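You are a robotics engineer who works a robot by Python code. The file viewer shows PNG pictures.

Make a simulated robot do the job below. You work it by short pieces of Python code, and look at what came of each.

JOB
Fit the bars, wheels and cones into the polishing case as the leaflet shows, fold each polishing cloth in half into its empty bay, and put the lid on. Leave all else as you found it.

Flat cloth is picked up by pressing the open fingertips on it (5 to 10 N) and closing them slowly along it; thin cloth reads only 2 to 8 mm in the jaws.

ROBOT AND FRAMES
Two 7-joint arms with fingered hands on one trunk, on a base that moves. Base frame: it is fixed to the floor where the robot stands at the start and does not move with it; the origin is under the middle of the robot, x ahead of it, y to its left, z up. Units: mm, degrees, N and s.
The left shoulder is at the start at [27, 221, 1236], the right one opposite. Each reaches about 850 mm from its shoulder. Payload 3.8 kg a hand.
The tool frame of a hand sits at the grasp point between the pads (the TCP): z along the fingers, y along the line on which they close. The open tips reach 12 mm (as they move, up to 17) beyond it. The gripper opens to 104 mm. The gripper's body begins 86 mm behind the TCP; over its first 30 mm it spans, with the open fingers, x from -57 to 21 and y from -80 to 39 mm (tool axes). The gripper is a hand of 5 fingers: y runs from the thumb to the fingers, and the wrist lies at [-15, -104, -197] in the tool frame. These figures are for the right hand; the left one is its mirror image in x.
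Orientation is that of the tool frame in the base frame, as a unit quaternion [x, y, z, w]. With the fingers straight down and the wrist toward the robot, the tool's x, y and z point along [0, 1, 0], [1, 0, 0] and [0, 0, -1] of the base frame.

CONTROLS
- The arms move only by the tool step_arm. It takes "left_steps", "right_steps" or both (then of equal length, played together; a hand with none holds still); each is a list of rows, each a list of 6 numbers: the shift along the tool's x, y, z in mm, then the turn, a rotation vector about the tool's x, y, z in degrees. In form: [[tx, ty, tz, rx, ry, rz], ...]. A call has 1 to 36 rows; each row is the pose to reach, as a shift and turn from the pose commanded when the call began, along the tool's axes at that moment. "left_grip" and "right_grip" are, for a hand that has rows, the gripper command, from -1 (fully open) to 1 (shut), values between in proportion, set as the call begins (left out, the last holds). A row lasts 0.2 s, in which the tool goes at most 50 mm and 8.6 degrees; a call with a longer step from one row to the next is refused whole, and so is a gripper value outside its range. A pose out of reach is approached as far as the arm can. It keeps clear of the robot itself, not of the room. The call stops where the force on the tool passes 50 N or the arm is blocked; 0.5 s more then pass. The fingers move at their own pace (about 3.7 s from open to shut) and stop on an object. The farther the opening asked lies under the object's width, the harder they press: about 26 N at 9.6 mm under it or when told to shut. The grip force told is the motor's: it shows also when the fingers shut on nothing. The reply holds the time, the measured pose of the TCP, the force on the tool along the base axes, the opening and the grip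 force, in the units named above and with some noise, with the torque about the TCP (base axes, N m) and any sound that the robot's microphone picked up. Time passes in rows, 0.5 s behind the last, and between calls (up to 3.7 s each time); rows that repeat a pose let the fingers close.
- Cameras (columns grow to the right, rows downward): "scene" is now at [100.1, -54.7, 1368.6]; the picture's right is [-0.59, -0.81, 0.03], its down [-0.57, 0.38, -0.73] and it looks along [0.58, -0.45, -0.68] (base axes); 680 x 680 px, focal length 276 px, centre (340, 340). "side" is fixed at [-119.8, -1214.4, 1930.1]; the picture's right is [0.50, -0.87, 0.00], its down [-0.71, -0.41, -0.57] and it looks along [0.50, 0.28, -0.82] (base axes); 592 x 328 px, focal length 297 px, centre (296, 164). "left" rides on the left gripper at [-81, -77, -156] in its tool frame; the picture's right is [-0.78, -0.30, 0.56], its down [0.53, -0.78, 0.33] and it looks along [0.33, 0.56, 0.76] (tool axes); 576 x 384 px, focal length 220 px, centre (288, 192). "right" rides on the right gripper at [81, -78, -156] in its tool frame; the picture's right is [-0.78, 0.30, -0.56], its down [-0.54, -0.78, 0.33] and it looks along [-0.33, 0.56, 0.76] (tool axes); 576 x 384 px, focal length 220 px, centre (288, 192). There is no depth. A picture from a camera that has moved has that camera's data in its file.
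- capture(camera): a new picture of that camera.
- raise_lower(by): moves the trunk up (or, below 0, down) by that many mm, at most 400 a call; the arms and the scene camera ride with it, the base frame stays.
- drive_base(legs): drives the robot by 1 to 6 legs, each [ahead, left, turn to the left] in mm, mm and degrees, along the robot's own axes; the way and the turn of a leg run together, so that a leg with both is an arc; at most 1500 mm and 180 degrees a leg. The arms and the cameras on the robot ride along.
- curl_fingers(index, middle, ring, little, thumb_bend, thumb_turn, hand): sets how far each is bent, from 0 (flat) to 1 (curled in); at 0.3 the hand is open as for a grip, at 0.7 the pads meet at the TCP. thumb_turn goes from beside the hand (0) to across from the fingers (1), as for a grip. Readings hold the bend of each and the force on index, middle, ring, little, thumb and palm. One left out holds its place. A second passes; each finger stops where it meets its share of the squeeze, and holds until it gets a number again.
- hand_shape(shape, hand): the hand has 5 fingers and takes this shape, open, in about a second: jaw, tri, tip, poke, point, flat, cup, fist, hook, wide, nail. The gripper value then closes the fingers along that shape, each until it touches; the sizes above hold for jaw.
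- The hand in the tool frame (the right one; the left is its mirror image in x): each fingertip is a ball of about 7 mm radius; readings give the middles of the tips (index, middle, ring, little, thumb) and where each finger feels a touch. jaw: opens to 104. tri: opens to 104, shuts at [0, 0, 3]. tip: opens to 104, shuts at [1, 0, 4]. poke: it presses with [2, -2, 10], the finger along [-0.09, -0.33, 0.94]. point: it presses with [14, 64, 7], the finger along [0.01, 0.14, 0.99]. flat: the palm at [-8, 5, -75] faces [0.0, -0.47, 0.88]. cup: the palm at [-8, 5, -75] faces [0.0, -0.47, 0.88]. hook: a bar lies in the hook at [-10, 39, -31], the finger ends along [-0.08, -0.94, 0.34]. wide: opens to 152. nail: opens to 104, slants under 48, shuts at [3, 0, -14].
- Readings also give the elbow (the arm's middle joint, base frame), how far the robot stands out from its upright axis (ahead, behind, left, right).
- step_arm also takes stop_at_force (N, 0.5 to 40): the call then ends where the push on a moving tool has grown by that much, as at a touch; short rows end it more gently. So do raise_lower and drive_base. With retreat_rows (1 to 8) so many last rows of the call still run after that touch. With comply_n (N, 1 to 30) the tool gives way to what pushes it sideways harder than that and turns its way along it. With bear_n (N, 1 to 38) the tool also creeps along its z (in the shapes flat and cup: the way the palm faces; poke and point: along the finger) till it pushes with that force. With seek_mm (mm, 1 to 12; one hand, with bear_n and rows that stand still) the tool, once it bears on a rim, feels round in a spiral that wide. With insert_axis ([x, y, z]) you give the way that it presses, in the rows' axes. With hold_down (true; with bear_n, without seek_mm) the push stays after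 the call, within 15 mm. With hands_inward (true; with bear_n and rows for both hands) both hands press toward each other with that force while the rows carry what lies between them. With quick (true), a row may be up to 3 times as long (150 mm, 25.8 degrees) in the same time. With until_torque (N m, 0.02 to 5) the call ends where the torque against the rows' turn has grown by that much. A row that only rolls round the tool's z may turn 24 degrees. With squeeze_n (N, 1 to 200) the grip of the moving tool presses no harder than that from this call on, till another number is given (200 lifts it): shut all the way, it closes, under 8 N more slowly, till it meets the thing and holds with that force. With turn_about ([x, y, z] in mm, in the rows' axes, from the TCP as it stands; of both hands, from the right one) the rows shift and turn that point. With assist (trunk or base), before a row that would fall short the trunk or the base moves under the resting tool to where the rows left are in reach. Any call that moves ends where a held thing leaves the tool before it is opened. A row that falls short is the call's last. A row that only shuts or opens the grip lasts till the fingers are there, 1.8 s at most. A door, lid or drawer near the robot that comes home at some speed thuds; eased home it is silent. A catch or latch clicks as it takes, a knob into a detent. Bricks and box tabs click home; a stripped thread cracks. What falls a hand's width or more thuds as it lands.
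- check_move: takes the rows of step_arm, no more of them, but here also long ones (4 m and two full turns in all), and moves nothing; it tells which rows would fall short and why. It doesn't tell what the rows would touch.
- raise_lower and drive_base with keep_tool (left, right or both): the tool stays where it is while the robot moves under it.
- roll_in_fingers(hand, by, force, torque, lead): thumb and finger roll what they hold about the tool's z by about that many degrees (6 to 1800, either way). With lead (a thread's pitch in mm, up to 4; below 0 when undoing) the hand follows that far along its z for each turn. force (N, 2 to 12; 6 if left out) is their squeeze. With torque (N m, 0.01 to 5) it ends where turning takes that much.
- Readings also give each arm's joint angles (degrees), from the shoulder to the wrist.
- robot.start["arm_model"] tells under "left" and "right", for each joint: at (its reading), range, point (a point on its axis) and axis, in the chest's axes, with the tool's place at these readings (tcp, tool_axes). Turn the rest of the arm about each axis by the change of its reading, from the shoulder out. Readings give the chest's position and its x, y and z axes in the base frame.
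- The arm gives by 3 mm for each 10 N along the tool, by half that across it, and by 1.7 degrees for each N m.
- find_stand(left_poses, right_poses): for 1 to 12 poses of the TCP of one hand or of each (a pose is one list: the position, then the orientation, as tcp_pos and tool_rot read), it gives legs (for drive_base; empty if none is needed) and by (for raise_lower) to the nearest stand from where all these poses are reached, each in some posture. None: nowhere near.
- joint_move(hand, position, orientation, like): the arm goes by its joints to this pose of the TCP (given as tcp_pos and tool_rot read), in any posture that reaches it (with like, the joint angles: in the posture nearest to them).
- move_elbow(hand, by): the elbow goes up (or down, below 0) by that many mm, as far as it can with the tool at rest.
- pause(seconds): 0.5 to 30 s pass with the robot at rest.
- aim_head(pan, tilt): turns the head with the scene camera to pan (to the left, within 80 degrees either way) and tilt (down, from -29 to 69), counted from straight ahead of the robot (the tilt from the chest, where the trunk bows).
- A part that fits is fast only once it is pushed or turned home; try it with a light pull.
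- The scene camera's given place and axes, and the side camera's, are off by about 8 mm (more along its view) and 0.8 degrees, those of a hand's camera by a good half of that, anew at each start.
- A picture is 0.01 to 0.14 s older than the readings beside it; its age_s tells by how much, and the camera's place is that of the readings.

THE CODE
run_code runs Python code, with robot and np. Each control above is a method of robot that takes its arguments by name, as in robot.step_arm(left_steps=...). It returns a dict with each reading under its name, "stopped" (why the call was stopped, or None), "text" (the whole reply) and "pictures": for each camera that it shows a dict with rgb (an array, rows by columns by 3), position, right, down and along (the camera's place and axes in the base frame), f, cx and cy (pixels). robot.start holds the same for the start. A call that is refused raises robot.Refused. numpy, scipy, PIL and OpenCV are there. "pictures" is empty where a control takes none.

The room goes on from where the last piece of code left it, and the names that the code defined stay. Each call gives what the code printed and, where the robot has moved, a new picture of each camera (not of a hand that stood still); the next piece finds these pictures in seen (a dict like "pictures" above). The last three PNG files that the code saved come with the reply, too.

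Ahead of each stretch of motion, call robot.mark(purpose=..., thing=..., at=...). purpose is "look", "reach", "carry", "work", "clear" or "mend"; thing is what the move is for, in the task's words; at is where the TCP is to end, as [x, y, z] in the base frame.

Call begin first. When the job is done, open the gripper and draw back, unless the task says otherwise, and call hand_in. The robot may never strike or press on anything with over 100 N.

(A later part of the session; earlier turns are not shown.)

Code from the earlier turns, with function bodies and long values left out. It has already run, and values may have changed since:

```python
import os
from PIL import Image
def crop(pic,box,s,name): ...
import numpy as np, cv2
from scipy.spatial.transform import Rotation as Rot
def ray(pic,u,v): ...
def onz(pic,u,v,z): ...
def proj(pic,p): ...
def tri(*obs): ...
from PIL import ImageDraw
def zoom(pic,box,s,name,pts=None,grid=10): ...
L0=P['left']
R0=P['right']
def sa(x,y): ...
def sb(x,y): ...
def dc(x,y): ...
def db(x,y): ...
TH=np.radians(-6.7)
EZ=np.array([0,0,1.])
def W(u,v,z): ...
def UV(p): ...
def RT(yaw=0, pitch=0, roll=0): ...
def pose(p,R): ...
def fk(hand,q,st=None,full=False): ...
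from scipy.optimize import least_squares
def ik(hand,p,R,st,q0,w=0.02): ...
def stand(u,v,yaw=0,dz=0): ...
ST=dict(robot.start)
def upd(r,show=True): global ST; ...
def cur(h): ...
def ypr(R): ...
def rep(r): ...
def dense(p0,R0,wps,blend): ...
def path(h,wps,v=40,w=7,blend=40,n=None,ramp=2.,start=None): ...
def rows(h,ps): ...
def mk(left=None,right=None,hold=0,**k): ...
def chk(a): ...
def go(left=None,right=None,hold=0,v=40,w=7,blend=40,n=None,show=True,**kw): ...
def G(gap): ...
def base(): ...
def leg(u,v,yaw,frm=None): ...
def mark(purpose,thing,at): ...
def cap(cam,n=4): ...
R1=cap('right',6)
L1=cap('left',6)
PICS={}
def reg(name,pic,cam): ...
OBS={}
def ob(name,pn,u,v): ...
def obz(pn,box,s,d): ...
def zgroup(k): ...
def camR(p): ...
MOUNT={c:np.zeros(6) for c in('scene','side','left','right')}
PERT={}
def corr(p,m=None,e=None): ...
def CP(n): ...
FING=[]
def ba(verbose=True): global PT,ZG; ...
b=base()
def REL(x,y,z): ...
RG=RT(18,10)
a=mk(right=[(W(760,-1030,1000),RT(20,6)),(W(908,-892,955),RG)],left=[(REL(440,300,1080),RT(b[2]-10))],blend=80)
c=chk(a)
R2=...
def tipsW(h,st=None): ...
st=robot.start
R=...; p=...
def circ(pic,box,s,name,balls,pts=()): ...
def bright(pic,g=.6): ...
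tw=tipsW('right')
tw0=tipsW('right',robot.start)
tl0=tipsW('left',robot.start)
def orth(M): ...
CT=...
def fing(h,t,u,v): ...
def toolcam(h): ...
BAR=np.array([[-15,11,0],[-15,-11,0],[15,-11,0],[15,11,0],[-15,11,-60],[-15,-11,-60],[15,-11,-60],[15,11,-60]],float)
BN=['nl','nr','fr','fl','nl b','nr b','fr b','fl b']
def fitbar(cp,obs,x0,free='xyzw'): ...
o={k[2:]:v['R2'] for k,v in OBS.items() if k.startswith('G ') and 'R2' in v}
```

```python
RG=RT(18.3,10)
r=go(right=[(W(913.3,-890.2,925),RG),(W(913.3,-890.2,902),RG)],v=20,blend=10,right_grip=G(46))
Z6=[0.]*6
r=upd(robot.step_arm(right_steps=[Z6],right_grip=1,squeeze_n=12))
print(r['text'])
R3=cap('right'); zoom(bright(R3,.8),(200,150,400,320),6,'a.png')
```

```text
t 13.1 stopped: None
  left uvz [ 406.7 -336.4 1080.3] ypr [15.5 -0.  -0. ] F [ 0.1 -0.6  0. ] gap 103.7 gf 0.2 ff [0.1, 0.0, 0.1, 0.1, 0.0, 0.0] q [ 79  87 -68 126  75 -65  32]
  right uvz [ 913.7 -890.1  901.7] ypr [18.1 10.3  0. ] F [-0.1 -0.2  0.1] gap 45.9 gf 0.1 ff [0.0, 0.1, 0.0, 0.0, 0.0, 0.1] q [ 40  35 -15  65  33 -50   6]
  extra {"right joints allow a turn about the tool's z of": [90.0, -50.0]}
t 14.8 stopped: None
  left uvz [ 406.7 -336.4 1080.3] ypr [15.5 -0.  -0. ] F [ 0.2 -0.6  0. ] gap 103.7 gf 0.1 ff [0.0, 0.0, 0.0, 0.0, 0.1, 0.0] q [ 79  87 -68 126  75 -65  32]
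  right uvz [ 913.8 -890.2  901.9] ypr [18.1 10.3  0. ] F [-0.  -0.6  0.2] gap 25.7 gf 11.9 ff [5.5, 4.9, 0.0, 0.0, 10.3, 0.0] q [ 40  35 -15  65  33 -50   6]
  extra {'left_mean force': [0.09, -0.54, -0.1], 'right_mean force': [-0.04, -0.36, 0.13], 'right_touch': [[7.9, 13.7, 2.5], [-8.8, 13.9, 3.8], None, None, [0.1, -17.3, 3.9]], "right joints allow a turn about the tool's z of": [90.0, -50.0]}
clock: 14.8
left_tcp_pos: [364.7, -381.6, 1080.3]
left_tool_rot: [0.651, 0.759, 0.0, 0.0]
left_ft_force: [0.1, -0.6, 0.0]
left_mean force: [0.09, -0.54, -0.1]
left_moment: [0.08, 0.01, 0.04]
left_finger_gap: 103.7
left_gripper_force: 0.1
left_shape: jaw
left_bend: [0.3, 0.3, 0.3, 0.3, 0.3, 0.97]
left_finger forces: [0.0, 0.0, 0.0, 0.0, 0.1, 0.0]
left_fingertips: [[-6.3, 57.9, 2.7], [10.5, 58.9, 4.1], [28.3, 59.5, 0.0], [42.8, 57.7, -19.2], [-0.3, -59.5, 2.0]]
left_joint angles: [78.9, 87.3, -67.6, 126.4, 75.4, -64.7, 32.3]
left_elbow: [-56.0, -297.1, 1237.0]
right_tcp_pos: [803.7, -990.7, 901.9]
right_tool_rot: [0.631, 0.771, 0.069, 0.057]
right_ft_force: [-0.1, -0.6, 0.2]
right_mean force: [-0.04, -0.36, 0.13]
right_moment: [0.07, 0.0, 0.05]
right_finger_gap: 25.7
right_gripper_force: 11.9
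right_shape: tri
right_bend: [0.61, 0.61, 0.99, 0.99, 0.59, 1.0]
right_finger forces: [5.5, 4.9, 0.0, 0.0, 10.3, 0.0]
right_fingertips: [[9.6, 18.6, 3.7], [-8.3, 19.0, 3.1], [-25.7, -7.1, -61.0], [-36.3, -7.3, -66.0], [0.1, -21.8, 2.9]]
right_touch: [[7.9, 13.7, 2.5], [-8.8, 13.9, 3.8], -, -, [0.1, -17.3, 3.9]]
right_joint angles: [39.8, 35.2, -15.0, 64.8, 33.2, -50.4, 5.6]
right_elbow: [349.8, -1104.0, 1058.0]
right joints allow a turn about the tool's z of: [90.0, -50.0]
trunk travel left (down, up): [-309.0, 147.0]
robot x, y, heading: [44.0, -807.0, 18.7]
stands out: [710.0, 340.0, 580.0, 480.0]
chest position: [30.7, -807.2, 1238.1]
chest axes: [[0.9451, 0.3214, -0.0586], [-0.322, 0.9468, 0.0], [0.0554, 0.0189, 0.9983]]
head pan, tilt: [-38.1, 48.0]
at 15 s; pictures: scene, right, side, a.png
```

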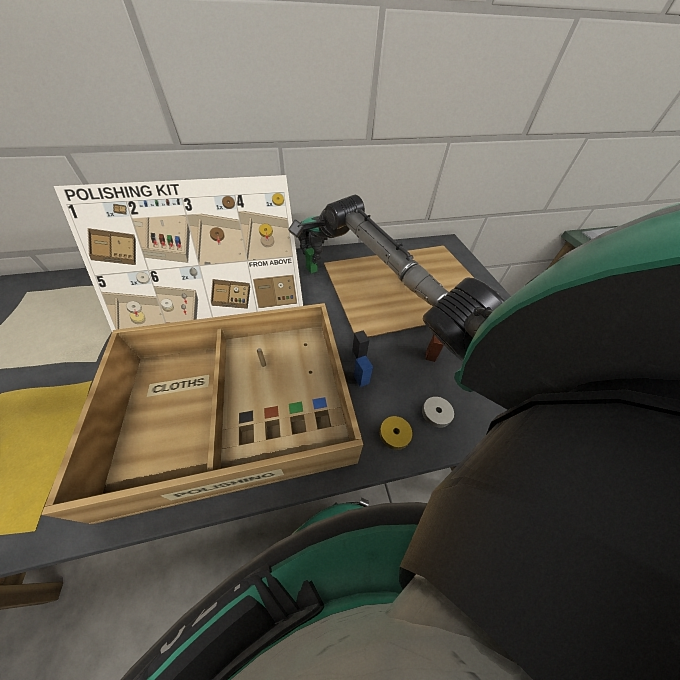

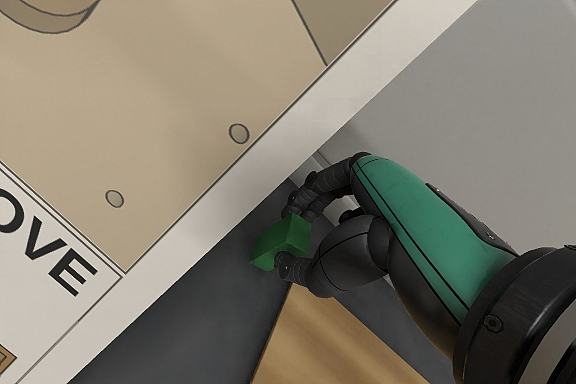

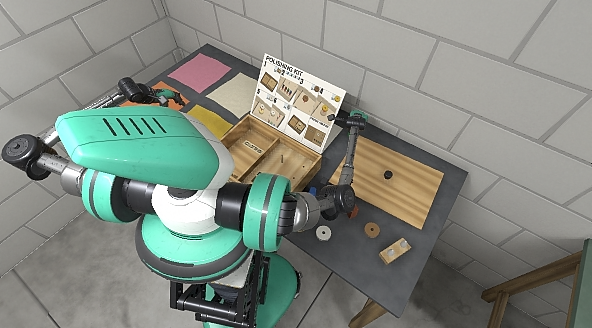

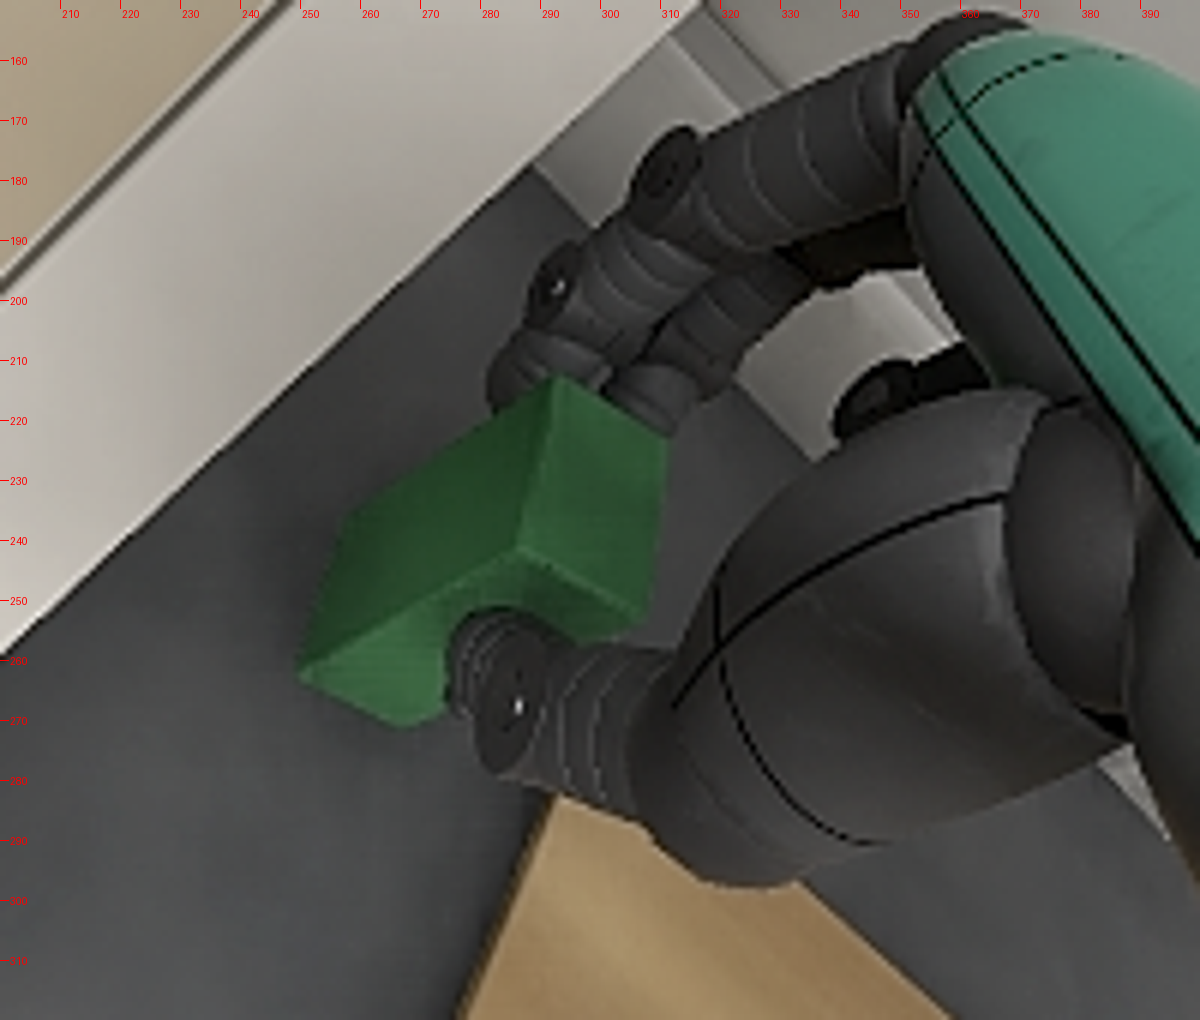

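```python
mark('carry','green bar',W(443,-791,912))
a=mk(right=[(W(905,-895,965),RG),(W(780,-900,1020),RT(22,10)),(REL(480,-130,1030),RT(25,10))],blend=50)
c=chk(a)
assert 'short' not in c['text']
r=upd(robot.step_arm(**a))
r=upd(robot.drive_base(legs=[leg(10,-735,0)])); print(base())
a=mk(right=[(W(450,-800,1005),RT(0,10)),(W(443,-791,962),RT(0,10))],v=30,blend=30)
c=chk(a)
if 'short' not in c['text']:
    r=upd(robot.step_arm(**a))
    R3=reg('R3',cap('right'),'right')
    zoom(bright(R3,.8),(160,130,400,330),5,'a.png',pts=[proj(corr(R3),PT[k]) for k in PT if k[0] in 'sp' and k[1] in 'KRGB'])
```

```text
13 rows: every row is in reach
right fingertips at the last pose, as now bent (base frame): [[554.0, -762.0, 1029.0], [561.0, -779.0, 1030.0], [531.0, -806.0, 1089.0], [533.0, -816.0, 1094.0], [519.0, -783.0, 1024.0]]
t 18.0 stopped: None
  left uvz [ 406.7 -336.3 1080.4] ypr [15.5 -0.  -0. ] F [ 0.2 -0.5  0.1] gap 103.7 gf 0.0 ff [0.0, 0.0, 0.0, 0.1, 0.0, 0.1] q [ 79  87 -68 126  75 -65  32]
  right uvz [ 626.4 -708.5 1030.8] ypr [25.2 10.  -0. ] F [ 0.3  0.  -0.4] gap 25.7 gf 11.7 ff [5.5, 4.9, 0.0, 0.0, 10.4, 0.0] q [ 31  31 -30 129  15 -96  41]
  extra {'right_touch': [[9.2, 13.3, 2.8], [-9.1, 13.6, 3.2], None, None, [-0.2, -17.1, 3.8]], "right joints allow a turn about the tool's z of": [30.0, -230.0]}
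t 19.8 stopped: None
  left uvz [ 448.8 -435.8 1080.1] ypr [-9.7 -0.2  0. ] F [ 0.6 -0.2  0.2] gap 103.7 gf 0.0 ff [0.2, 0.0, 0.1, 0.0, 0.0, 0.1] q [ 79  87 -68 126  75 -65  32]
  right uvz [ 490.4 -865.7 1029. ] ypr [ 0.2  9.9 -0.2] F [ 0.  -0.4 -0.6] gap 25.7 gf 12.1 ff [5.6, 4.9, 0.1, 0.0, 10.5, 0.0] q [ 31  31 -30 128  15 -95  41]
  extra {'right_touch': [[9.4, 13.8, 3.3], [-8.2, 13.4, 3.1], None, None, [-0.2, -17.2, 3.9]]}
[   8.6 -733.5    0.5]
7 rows: every row is in reach
right fingertips at the last pose, as now bent (base frame): [[366.0, -829.0, 962.0], [365.0, -847.0, 962.0], [328.0, -859.0, 1027.0], [324.0, -870.0, 1032.0], [325.0, -834.0, 956.0]]
t 22.1 stopped: None
  left uvz [ 447.1 -433.8 1080.5] ypr [-9.7 -0.  -0. ] F [0.2 0.2 0. ] gap 103.7 gf 0.1 ff [0.0, 0.0, 0.0, 0.0, 0.0, 0.1] q [ 79  87 -68 126  75 -65  32]
  right uvz [ 441.4 -789.6  962.4] ypr [0.3 9.9 0.1] F [ 0.1  0.1 -0.4] gap 25.1 gf 11.9 ff [6.3, 4.4, 0.0, 0.0, 10.8, 0.0] q [ 25  26 -45 129  -2 -94  50]
  extra {'right_touch': [[8.7, 13.8, 3.3], [-8.1, 14.1, 3.1], None, None, [0.9, -17.0, 4.2]], "right joints allow a turn about the tool's z of": [50.0, -250.0]}
at 22 s; pictures: scene, right, left, side, a.png
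```

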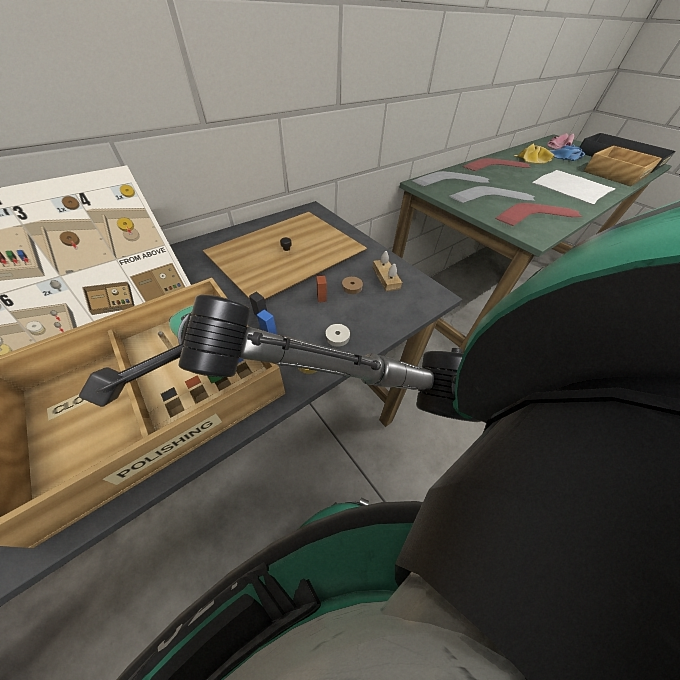

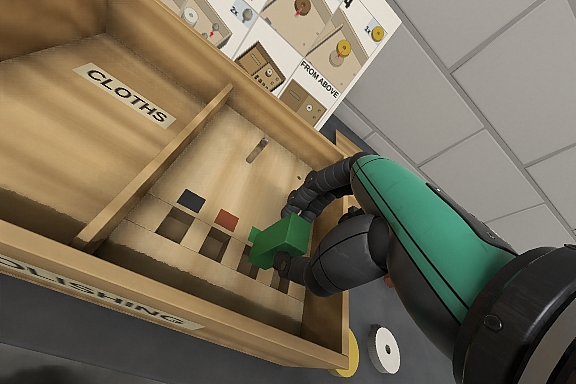

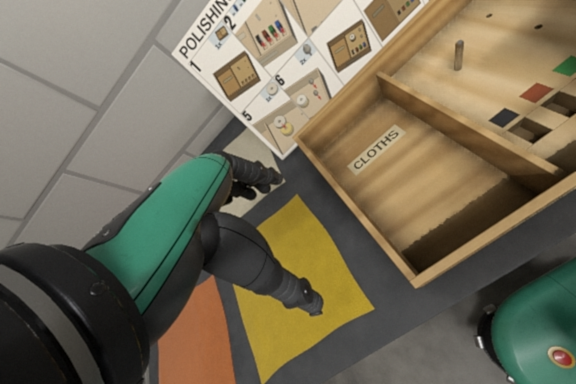

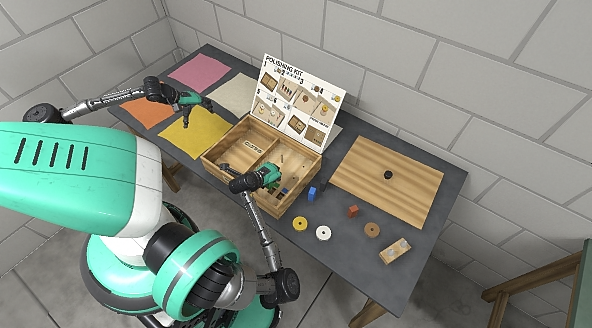

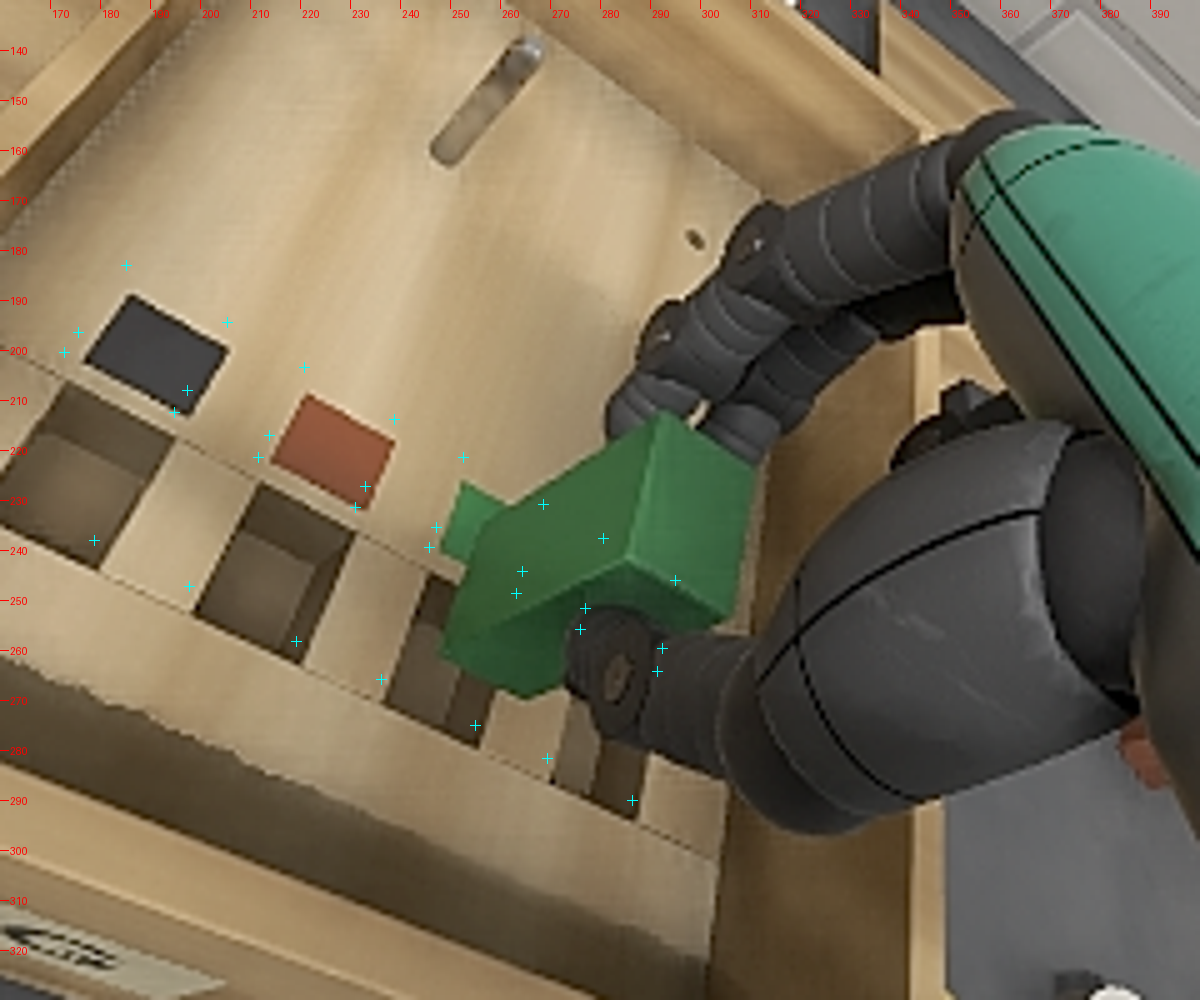

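```python
from scipy.ndimage import map_coordinates, gaussian_filter
obz('R3',(160,130),5,{'pK fl':(131,293),'pK fr':(230,348),'pK nr':(190,417),'pK nl':(82,361),'pR fl':(307,393),'pR fr':(396,441),'pR nr':(367,511),'pR nl':(270,462),
 'pG fl':(463,481),'pG nl':(439,549),'sK fl':(67,381),'sK fr':(177,438),'sK nr':(98,569),'sR fl':(259,482),'sR fr':(357,532),'sR nr':(299,664),'sR nl':(190,613),
 'sG fl':(430,572),'sG nl':(384,704),'sG nr':(478,747),'sB nl':(550,782),'sB nr':(636,820),'hole far':(695,239),'spindle bot':(446,152),'spindle top':(528,48)})
ob('div far','R3',230.5,84.5); ob('case top nr','R3',349,371); ob('white','R3',387.5,347); 
del OBS['div far']['R3'],OBS['case top nr']['R3'],OBS['white']['R3']
ba()
def projN(cp,X):
    q=(np.atleast_2d(X)-cp['position'])@np.array([cp['right'],cp['down'],cp['along']]).T
    return q[:,:2]/q[:,2:]*cp['f']+[cp['cx'],cp['cy']]
def edgefit(pic,cp,model,x0,prior=None,rng=(3,2,1.5,1.2),mask=None,thr=3.,gam=1.):
    # model(x) -> (X, X2): points on edges and neighbours along the edge
    img=[gaussian_filter(255*(pic['rgb'][...,c]/255.)**gam,.5) for c in range(3)]
    x=np.array(x0,float)
    for Rg in rng:
        X,X2=model(x); a=projN(cp,X); t=projN(cp,X2)-a; t/=np.linalg.norm(t,axis=1)[:,None]; n=np.c_[-t[:,1],t[:,0]]
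        s=np.arange(-Rg-.75,Rg+.76,.125)
        prof=0
        for o in (-.7,0,.7):
            q=a[:,None,:]+n[:,None,:]*s[None,:,None]+t[:,None,:]*o
            prof=prof+np.stack([map_coordinates(im,[q[...,1]-.5,q[...,0]-.5],order=3,mode='nearest') for im in img],-1)/3
        g=np.linalg.norm(prof[:,12:]-prof[:,:-12],axis=-1); sc=s[6:-6]
        j=np.argmax(g,1); ok=(j>0)&(j<len(sc)-1)&(g.max(1)>thr)
        if mask is not None: ok&=mask(a)
        tgt=a+n*sc[j][:,None]
        def f(x):
            d=((projN(cp,model(x)[0])-tgt)*n).sum(1)[ok]/.3
            return d if prior is None else np.r_[d,prior(x)]
        r=least_squares(f,x,loss='cauchy'); x=r.x
    res=r.fun[:ok.sum()]*.3
    return x,dict(n=int(ok.sum()),med=float(np.median(abs(res))),tgt=tgt[ok],a=projN(cp,model(x)[0]),sd=np.sqrt(np.diag(np.linalg.pinv(r.jac.T@r.jac))))
def segs(S,step=1.5,trim=2.):
    A=[];B=[]
    for a,b in S:
        a=np.array(a,float);b=np.array(b,float);L=np.linalg.norm(b-a);d=(b-a)/L
        for t in np.arange(trim,L-trim+1e-6,step): A.append(a+d*t);B.append(a+d*(t+.5))
    return np.array(A),np.array(B)
def show(pic,box,s,name,*infos):
    zoom(bright(pic,.8),box,s,name); im=Image.open(name); d=ImageDraw.Draw(im)
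    for inf in infos:
        for col,P_ in (((0,255,255),inf['a']),((255,0,0),inf['tgt'])):
            for u,v in P_:
                x,y=(u-box[0])*s,(v-box[1])*s; d.ellipse([x-1,y-1,x+1,y+1],fill=col)
    im.save(name)
for k in sorted(PT):
    if k[0] in 'sph': print(k,UV(PT[k]),end='; ')
```

```text
scene [ 1.   4.7 15.1] [0.2, -0.05, 0.0]
side [-0.9 -3.3  4.6] [-0.28, 0.17, -0.01]
left [ 2.5 -2.4 -1.6] [-0.83, 0.06, 0.02]
right [-4.4 -4.2  0.8] [-0.38, 0.17, 0.71]
S0 rms 0.25 [-0.1  0.   0.1] [0.01, 0.04, 0.03] []
D0 rms 0.38 [0. 0. 0.] [-0.0, 0.0, -0.0] [('lid nr', [-1.6, -0.2])]
L0 rms 0.23 [ 0.9 -1.7 -1.3] [-0.18, 0.3, 0.08] []
R0 rms 0.50 [-2.7 -0.6  0.1] [-0.08, 0.13, -0.25] []
S1 rms 0.24 [ 0.1 -0.  -0.3] [0.0, -0.05, -0.03] []
L1 rms 0.13 [ 2.  -5.3 -0.4] [0.07, 0.25, 0.0] []
R1 rms 0.21 [-0.7 -0.8 -0.3] [-0.23, 0.15, -0.3] []
R2 rms 0.15 [0.5 3.2 0.1] [0.07, -0.03, 0.09] []
R3 rms 0.13 [0.6 1.7 2.5] [0.12, -0.5, 0.04] []
{'bartop': np.float64(911.3), 'insert': np.float64(885.7), 'lid': np.float64(861.1), 'rim': np.float64(943.3), 'stand': np.float64(876.7), 'table': np.float64(852.0), 'wheel': np.float64(865.0)}
hole far [ 614.1 -827.3  885.6]; hole near [ 544.3 -827.5  885.6]; pB fl [ 485.2 -821.7  885.8]; pB fr [ 485.3 -845.3  885.7]; pB nl [ 465.5 -821.5  885.7]; pB nr [ 465.9 -845.3  885.7]; pG fl [ 485.3 -778.9  885.6]; pG fr [ 485.  -802.7  885.8]; pG nl [ 465.5 -778.8  885.9]; pG nr [ 465.8 -802.5  885.9]; pK fl [ 484.9 -692.8  885.6]; pK fr [ 485.  -716.5  885.9]; pK nl [ 465.2 -692.9  885.7]; pK nr [ 465.4 -716.7  885.9]; pR fl [ 485.  -735.9  885.6]; pR fr [ 485.  -759.7  886. ]; pR nl [ 465.2 -735.9  885.7]; pR nr [ 465.6 -759.7  885.9]; pi fr [939.1 -99.8 852. ]; pi nl [677.8 143.3 852. ]; pi nr [ 687.4 -104.8  851.9]; sB fl [ 459.9 -821.7  885.5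]; sB fr [ 459.6 -845.2  885.7]; sB nl [ 428.5 -821.5  885.8]; sB nr [ 428.7 -845.4  885.8]; sG fl [ 460.  -778.8  885.5]; sG fr [ 460.2 -802.8  885.6]; sG nl [ 428.4 -779.1  885.7]; sG nr [ 428.6 -802.4  885.7]; sK fl [ 459.7 -692.9  885.5]; sK fr [ 459.8 -716.7  885.6]; sK nl [ 428.3 -693.2  885.7]; sK nr [ 428.7 -716.5  885.2]; sR fl [ 459.7 -735.9  885.6]; sR fr [ 460.  -759.6  885.6]; sR nl [ 428.4 -735.6  885.6]; sR nr [ 428.3 -759.3  885.6]; spindle bot [ 578.8 -739.8  885.7]; spindle top [ 579.3 -739.   933. ]; stand a [  478.1 -1258.7   876.6]; stand b [  579.7 -1300.4   876.8]; stand c [  564.7 -1339.8   876.7]; stand d [  461.5 -1298.4   876.7];
at 22 s; pictures: none, as the robot has not moved
```

```python
SV={'K':64.4,'R':21.5,'G':-21.5,'B':-64.4}
C0=np.array([444.2,-769.1,885.6])
RB=Rot.from_euler('z',TH).as_matrix()
def rect(u0,u1,v0,v1,z=0): 
    c=[(u0,v0,z),(u1,v0,z),(u1,v1,z),(u0,v1,z)]; return [(c[i],c[(i+1)%4]) for i in range(4)]
def caseT(x): return RB@(C0+x[:3]), RB@Rot.from_rotvec(np.radians(x[3:6])).as_matrix()
def hcam(h='right',p=None,R=None):
    if p is None: p,R=cur(h)
    t=toolcam(h); o=dict(t); o['position']=p+R@t['position']
    for k in('right','down','along'): o[k]=R@t[k]
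    return o
from matplotlib.path import Path as MPath
```

```text
Traceback (most recent call last):
  File "code19", line 13, in <module>
    from matplotlib.path import Path as MPath
ModuleNotFoundError: No module named 'matplotlib'
at 22 s; pictures: none, as the robot has not moved
```

```python
def inpoly(a,poly,m=0):
    c=np.array(poly,np.float32).reshape(-1,1,2); return np.array([cv2.pointPolygonTest(c,(float(u),float(v)),True)>-m for u,v in a])
HAND=[(279,215),(283,205),(287,190),(305,170),(350,150),(400,150),(576,240),(576,384),(450,384),(440,330),(390,285),(345,295),(320,300),(303,288),(278,281),(271,265),(275,250),(300,250),(312,225)]
def barT(x): return x[:3], Rot.from_rotvec(np.radians(x[3:6])).as_matrix()
RBT=np.array([[0,1,0],[1,0,0],[0,0,-1.]]).T   # bar axes (long, left, up) in the tool frame
def barpose(x): return np.array(x[:3]), Rot.from_rotvec(np.radians(x[3:6])).as_matrix()@RBT
def fit_held_bar(pic,x0,name='b.png',dims=(30,22,60),gam=.7):
    tc=toolcam('right'); B=BAR*np.array(dims)/[30,22,60]
    E=[(0,1),(1,2),(2,3),(3,0),(0,4),(3,7),(4,7),(4,5),(1,5)]
    A,A2=segs([(B[i],B[j]) for i,j in E],1.2,2.5)
    def model(x): p,R=barpose(x); return A@R.T+p,A2@R.T+p
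    th=[(272,262),(276,251),(286,250),(300,258),(312,258),(305,290),(278,281)]
    x,inf=edgefit(pic,tc,model,x0,rng=(4,2,1.5,1.2),mask=lambda a:~inpoly(a,th,1.5),gam=gam,prior=lambda x:(x-np.array(x0))/[5,5,5,5,5,5])
    show(pic,(235,195,325,285),10,name,inf); return x,inf
def fit_case(pic,cp,x0=np.zeros(6),excl=(),skip='',name='a.png',rng=(6,3,1.5,1.2),box=(130,130,330,320)):
    S=[]
    for k,v in SV.items():
        if k not in skip: S+=rect(-15.8,15.8,v-11.8,v+11.8)
        S+=rect(21.2,41,v-11.9,v+11.9)
    A,A2=segs(S,1.5,2.5)
    def model(x): p,R=caseT(x); return A@R.T+p,A2@R.T+p
    def mask(a):
        m=~inpoly(a,HAND,3)&(a[:,0]>4)&(a[:,1]>4)&(a[:,1]<380)
        for e in excl: m&=~inpoly(a,e,3)
        return m
    x,inf=edgefit(pic,cp,model,x0,rng=rng,mask=mask,prior=lambda x:x/[4,4,4,.3,.3,.5],thr=6)
    show(pic,box,6,name,inf); return x,inf
def hull(cp,X): return cv2.convexHull(projN(cp,X).astype(np.float32)).reshape(-1,2)
xb,ib=fit_held_bar(R3,[0,-3,-9,10,0,0]); print(xb,ib['n'],ib['med'],np.round(ib['sd'],2).tolist())
pb,Rb=barpose(xb)
cp=hcam()
e=PERT['R3']; 
xc,ic=fit_case(R3,cp,x0=np.array([-3,-2,-3,0,0,0.]),excl=[hull(toolcam('right'),BAR@Rb.T+pb)]); print(xc,ic['n'],ic['med'],np.round(ic['sd'],2).tolist())
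def bar_target(k,xc,xb,depth):
    pc,Rc=caseT(xc); pb,Rb=barpose(xb)
    R=Rc@Rb.T; top=pc+Rc@np.array([0,SV[k],60-depth]); return top-R@pb,R
p,R=bar_target('G',xc,xb,0); print(UV(p),ypr(R))
```

```text
[  8.2  -9.8 -25.7   5.6  -1.3  -3.5] 138 0.16936594970356378 [0.29, 0.35, 0.47, 0.3, 0.17, 0.33]
[-2.8 -2.6 -3.  -0.3 -0.1 -0. ] 290 0.09957598417856692 [0.12, 0.06, 0.25, 0.25, 0.18, 0.11]
[ 453.1 -801.3  917.9] [-3.5  5.6 -1.2]
at 22 s; pictures: b.png, a.png
```

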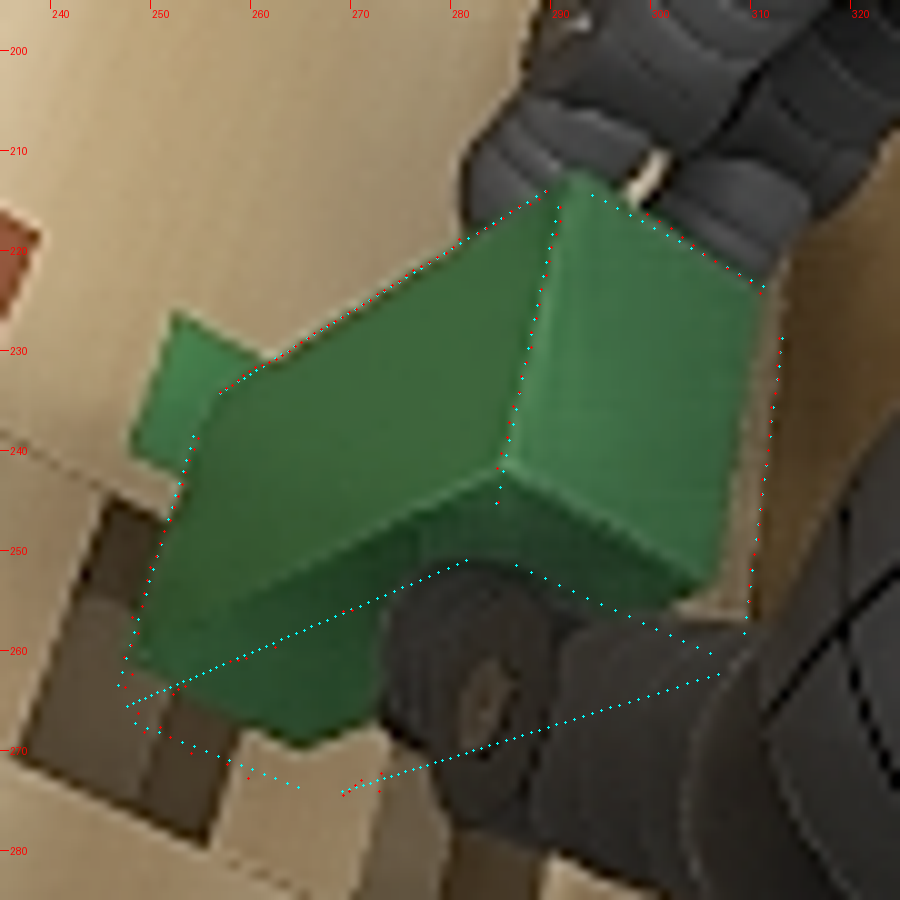

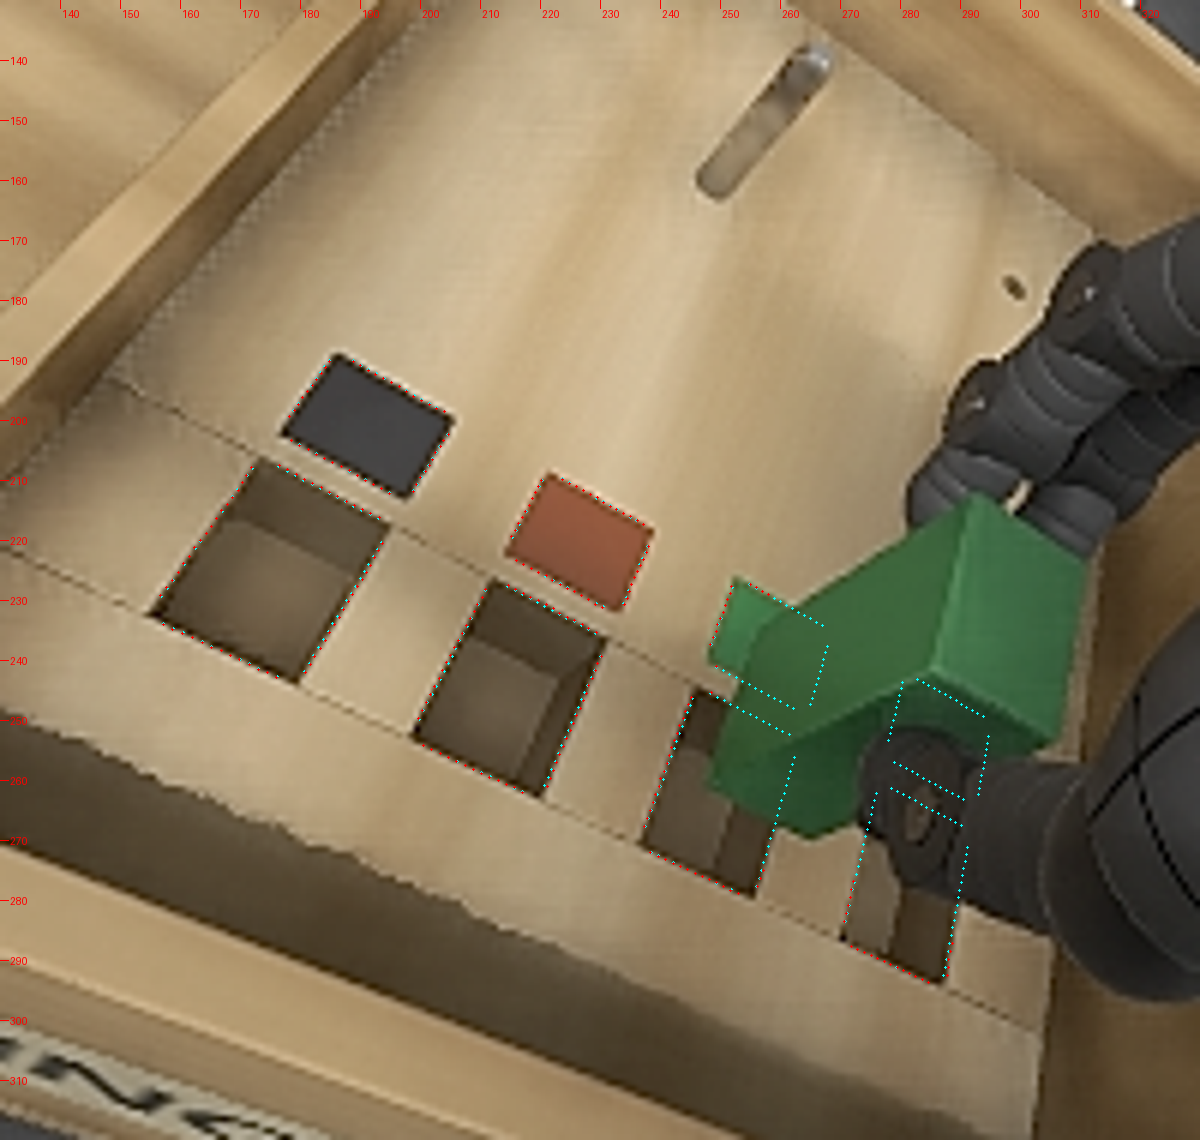

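```python
def barinit(cs,x0,box=(235,195),s=10):
    tc=toolcam('right')
    def f(x):
        p,R=barpose(x); return np.concatenate([projN(tc,p+R@BAR[BN.index(k)])[0]-(np.array(box)+np.array(uv)/s) for k,uv in cs.items()])
    r=least_squares(f,x0); print('init',r.x,np.abs(r.fun).max()); return r.x
def fit_held_bar(pic,x0,name='b.png',dims=(30,22,60),gam=.7,rng=(1.5,1.2,1.)):
    tc=toolcam('right'); B=BAR*np.array(dims)/[30,22,60]
    E=[(0,1),(1,2),(2,3),(3,0),(0,4),(3,7),(4,7),(4,5),(1,5)]
    A,A2=segs([(B[i],B[j]) for i,j in E],1.2,2.5)
    def model(x): p,R=barpose(x); return A@R.T+p,A2@R.T+p
    th=[(272,262),(276,251),(286,250),(300,258),(312,258),(305,290),(278,281)]
    x,inf=edgefit(pic,tc,model,x0,rng=rng,mask=lambda a:~inpoly(a,th,1.5),gam=gam,prior=lambda x:(x-np.array(x0))/[5,5,5,5,5,5])
    show(pic,(235,195,325,285),10,name,inf); return x,inf
x0=barinit({'fl':(567,168),'fr':(765,280),'nr':(722,580),'nl':(507,467),'nl b':(128,660),'nr b':(298,750),'fl b':(205,400)},[0,-3,-9,10,0,0])
xb,ib=fit_held_bar(R3,x0); print(xb,ib['n'],ib['med'],np.round(ib['sd'],2).tolist())
for x in (x0,xb):
    p,R=bar_target('G',xc,x,0); print(UV(p),ypr(R))
```

```text
init [-0.9  3.  -7.6 10.5  1.9 -0.7] 1.0023213757988856
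[-0.6  2.  -8.6  9.8  1.2  0.7] 206 0.23246369121928245 [0.29, 0.23, 0.44, 0.15, 0.21, 0.2]
[ 439.7 -792.2  934.6] [-0.5 10.6  2.2]
[ 440.8 -792.5  933.9] [0.8 9.9 1.6]
at 22 s; pictures: b.png
```

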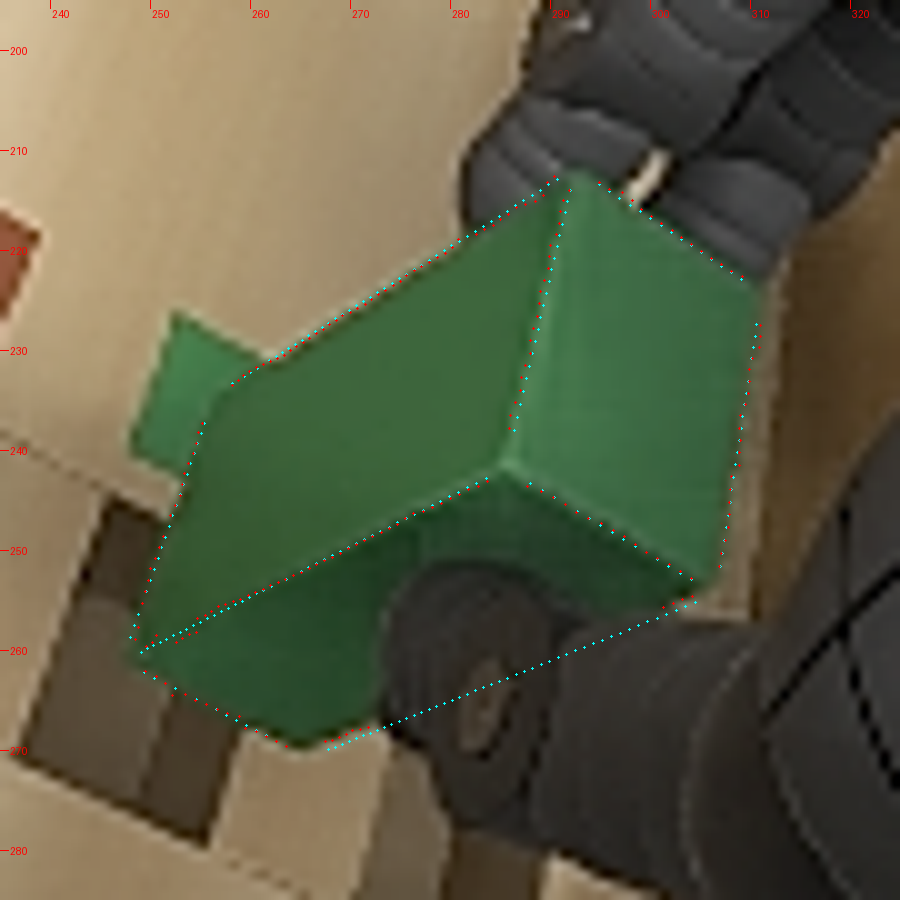

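```python
def fit_held_bar2(pic,x0,yc=None,name='b.png',d=.3,gam=1.,rng=(1.5,1.2,1.),extra=()):
    tc=toolcam('right'); B=(BAR+[0,0,30])*(np.array([30,22,60])-2*d)/[30,22,60]-[0,0,30]
    E=[(1,2),(2,3),(3,7),(4,7),(4,5),(1,5)]
    A,A2=segs([(B[i],B[j]) for i,j in E],1.,2.)
    def model(x): p,R=barpose(x); return A@R.T+p,A2@R.T+p
    th=[(272,262),(276,251),(286,250),(300,258),(312,258),(305,290),(278,281)]
    def prior(x):
        o=list((x-np.array(x0))/[5,5,5,2,2,2])
        if yc is not None:
            p,R=barpose(x); ax=R[:,2]; c=p+ax*(3.5-p[2])/ax[2]; o.append((c[1]-yc)/.3)
        return np.array(o)
    def mask(a):
        m=~inpoly(a,th,1.5)
        for e in extra: m&=~inpoly(a,e,1)
        return m
    x,inf=edgefit(pic,tc,model,x0,rng=rng,mask=mask,gam=gam,prior=prior)
    show(pic,(235,195,325,285),10,name,inf); return x,inf
for d in (0,.3,.5):
  for yc in (None,-1.5):
    x,ib=fit_held_bar2(R3,xb,yc,d=d); p,R=bar_target('G',xc,x,0); pb,Rb=barpose(x)
    print(d,yc,x,round(ib['med'],2),'bottom',pb-60*Rb[:,2],UV(p),ypr(R))
```

```text
0 None [-2.5  4.  -6.1 11.2  2.5  1.9] 0.12 bottom [ 0.3 -7.7 52.7] [ 438.6 -790.8  935.8] [ 2.2 11.2  2.9]
0 -1.5 [-2.4  3.9 -6.2 11.2  2.5  1.8] 0.12 bottom [ 0.3 -7.7 52.6] [ 438.6 -790.9  935.7] [ 2.1 11.2  3. ]
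0.3 None [-0.6  2.3 -9.6 10.8  2.3  1.4] 0.12 bottom [ 1.9 -9.  49.3] [ 440.9 -792.7  932.8] [ 1.7 10.8  2.7]
0.3 -1.5 [-0.5  2.2 -9.8 10.8  2.2  1.5] 0.12 bottom [ 2.  -9.  49.1] [ 441.  -792.9  932.7] [ 1.8 10.8  2.6]
0.5 None [  0.7   1.1 -12.   10.5   2.1   1.2] 0.11 bottom [ 3.  -9.8 47. ] [ 442.5 -794.1  930.7] [ 1.4 10.5  2.5]
0.5 -1.5 [  0.6   1.2 -11.8  10.6   2.2   1.1] 0.12 bottom [ 3.  -9.8 47.2] [ 442.3 -794.   930.9] [ 1.4 10.6  2.6]
at 22 s; pictures: b.png
```

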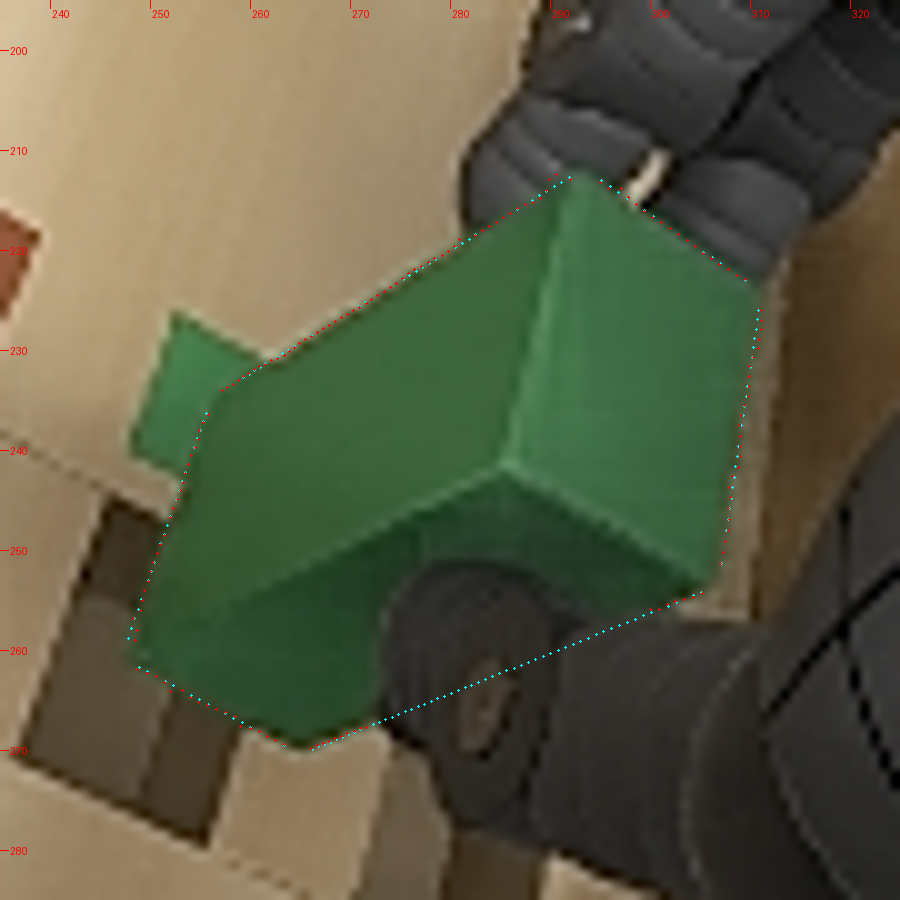

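```python
xb,ib=fit_held_bar2(R3,xb,-1.5,d=.43,name='x.png'); os.remove('x.png')
pc,Rc=caseT(xc)
# socket depth from the floor corner of the black socket
f=lambda dd: np.linalg.norm(projN(cp,pc+Rc@np.array([15.8,64.4+11.8,-dd]))[0]-[130+222/6,130+518/6])
print('depth',min(np.arange(10,35,.5),key=f))
p0,R=bar_target('G',xc,xb,0); print(UV(p0),ypr(R))
r=go(right=[(p0+5*EZ,R)],v=15,w=3)
r=go(right=[(p0-28*EZ,R)],v=5,stop_at_force=4)
```

```text
depth 26.5
[ 442.  -793.7  931.3] [ 1.6 10.6  2.5]
t 23.3 stopped: None
  left uvz [ 447.1 -433.7 1080.5] ypr [-9.7 -0.  -0. ] F [0.3 0.3 0.1] gap 103.7 gf 0.1 ff [0.0, 0.0, 0.0, 0.0, 0.0, 0.0] q [ 79  87 -68 126  75 -65  32]
  right uvz [ 442.3 -794.   936.7] ypr [ 1.3 10.5  2.4] F [ 0.1  0.2 -0.5] gap 25.1 gf 12.2 ff [6.3, 4.3, 0.1, 0.0, 10.6, 0.0] q [ 23  27 -47 127  -4 -90  51]
  extra {'right_touch': [[9.2, 13.7, 2.6], [-10.2, 13.5, 3.7], None, None, [0.5, -16.5, 4.7]], "right joints allow a turn about the tool's z of": [60.0, -250.0]}
t 25.7 stopped: stopped in row 9 (right hand): the force on the tool changed by as much as was asked; the commanded pose now lies on the row's line, as far along as the tool got
  left uvz [ 447.1 -433.8 1080.4] ypr [-9.7 -0.  -0. ] F [ 0.6 -0.1 -0.1] gap 103.7 gf 0.0 ff [0.1, 0.0, 0.0, 0.1, 0.0, 0.1] q [ 79  87 -68 126  75 -65  32]
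  right uvz [ 442.9 -793.7  908. ] ypr [ 1.3 10.5  2.4] F [-0.1  0.4 -0.1] gap 26.5 gf 12.1 ff [6.2, 5.0, 0.0, 0.1, 11.3, 0.0] q [ 22  28 -49 124  -6 -86  53]
  extra {'right_touch': [[9.5, 14.0, 3.3], [-9.1, 14.9, 3.0], None, None, [0.3, -15.9, 2.6]], "right joints allow a turn about the tool's z of": [70.0, -250.0], 'stopped in row 9 (right hand)': "the force on the tool changed by as much as was asked; the commanded pose now lies on the row's line, as far along as the tool got"}
at 26 s; pictures: scene, right, side
```

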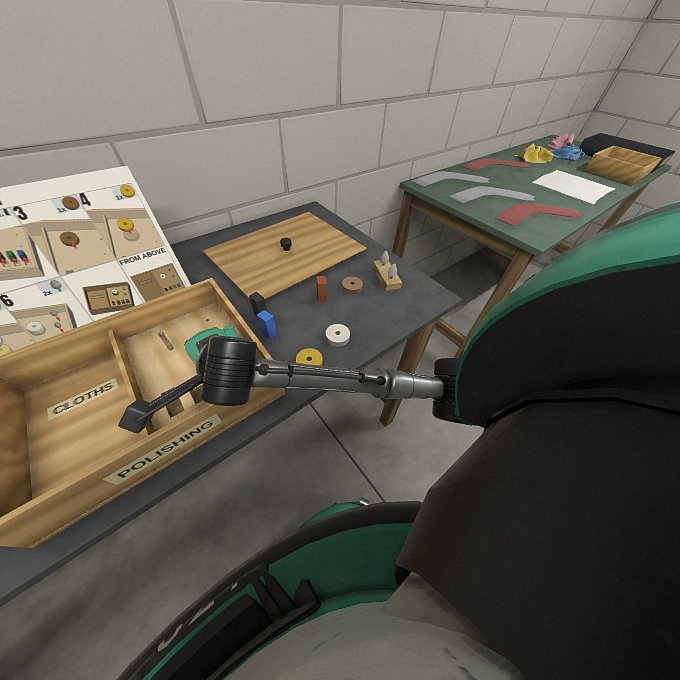

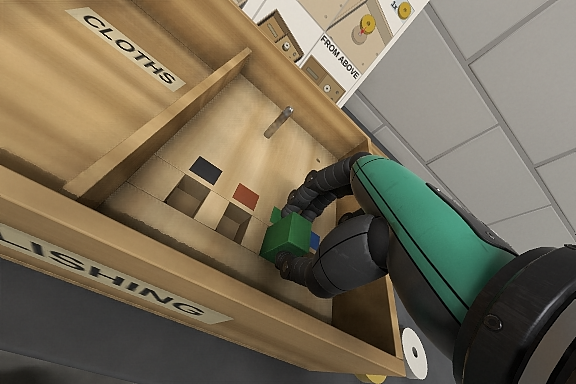

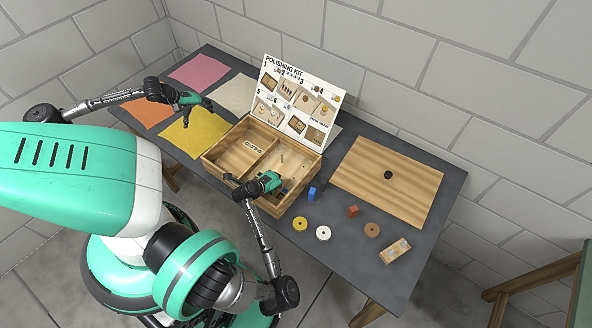

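```python
R4=cap('right'); cp=hcam()
xc4,ic=fit_case(R4,cp,x0=xc,skip='GB',excl=[[(255,250),(270,205),(325,215),(320,265),(275,270)]],rng=(3,1.5,1.2),box=(140,130,340,300)); print(xc4,ic['n'],ic['med'])
pc,Rc=caseT(xc4)
for dd in (22,25,28):
    print(dd,np.round(projN(cp,(BAR+[0,SV['G'],60-dd])[:4]@Rc.T+pc),1).tolist())
zoom(bright(R4,.8),(235,195,325,285),10,'b.png',pts=list(projN(cp,(BAR+[0,SV['G'],60-25])[:4]@Rc.T+pc))+list(projN(cp,np.array([[15.8,-21.5+11.8,0],[-15.8,-21.5+11.8,0],[-15.8,-21.5-11.8,0]])@Rc.T+pc)))
print(r['text'])
```

```text
[-2.9 -2.6 -2.6 -0.6  0.2 -0.1] 216 0.07964361033006637
22 [[287.7, 241.3], [309.1, 254.5], [313.3, 223.9], [294.5, 210.9]]
25 [[285.3, 242.5], [306.5, 255.6], [311.0, 225.1], [292.3, 212.3]]
28 [[282.9, 243.8], [304.0, 256.6], [308.6, 226.4], [290.0, 213.7]]
clock: 25.7
left_tcp_pos: [393.4, -483.0, 1080.4]
left_tool_rot: [0.801, 0.599, 0.0, 0.0]
left_ft_force: [0.6, -0.2, -0.1]
left_moment: [0.04, 0.08, -0.01]
left_finger_gap: 103.7
left_gripper_force: 0.0
left_shape: jaw
left_bend: [0.3, 0.3, 0.3, 0.3, 0.3, 0.97]
left_finger forces: [0.1, 0.0, 0.0, 0.1, 0.0, 0.1]
left_fingertips: [[-6.3, 57.9, 2.7], [10.5, 58.9, 4.1], [28.3, 59.5, 0.0], [42.8, 57.7, -19.2], [-0.3, -59.5, 2.0]]
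left_joint angles: [78.9, 87.3, -67.7, 126.4, 75.3, -64.6, 32.3]
left_elbow: [47.9, -228.0, 1236.9]
right_tcp_pos: [347.3, -840.0, 908.0]
right_tool_rot: [0.738, 0.669, 0.046, 0.082]
right_ft_force: [-0.1, 0.4, -0.1]
right_moment: [0.0, 0.01, -0.02]
right_finger_gap: 26.5
right_gripper_force: 12.1
right_shape: tri
right_bend: [0.61, 0.6, 1.0, 1.0, 0.58, 1.0]
right_finger forces: [6.2, 5.0, 0.0, 0.1, 11.3, 0.0]
right_fingertips: [[9.7, 18.2, 3.8], [-8.6, 19.7, 4.1], [-24.6, -4.1, -65.1], [-36.8, -6.2, -71.5], [-0.2, -21.1, 2.2]]
right_touch: [[9.5, 14.0, 3.3], [-9.1, 14.9, 3.0], -, -, [0.3, -15.9, 2.6]]
right_joint angles: [21.5, 28.5, -49.1, 124.5, -6.4, -86.0, 53.2]
right_elbow: [13.9, -1081.1, 988.0]
right joints allow a turn about the tool's z of: [70.0, -250.0]
trunk travel left (down, up): [-310.0, 147.0]
robot x, y, heading: [-77.3, -729.2, -6.2]
stands out: [520.0, 360.0, 580.0, 400.0]
chest position: [-89.7, -727.3, 1238.5]
chest axes: [[0.9923, -0.1095, -0.0584], [0.1097, 0.994, -0.0001], [0.0581, -0.0063, 0.9983]]
head pan, tilt: [-38.1, 48.0]
stopped in row 9 (right hand): the force on the tool changed by as much as was asked; the commanded pose now lies on the row's line, as far along as the tool got
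at 26 s; pictures: a.png, b.png
```

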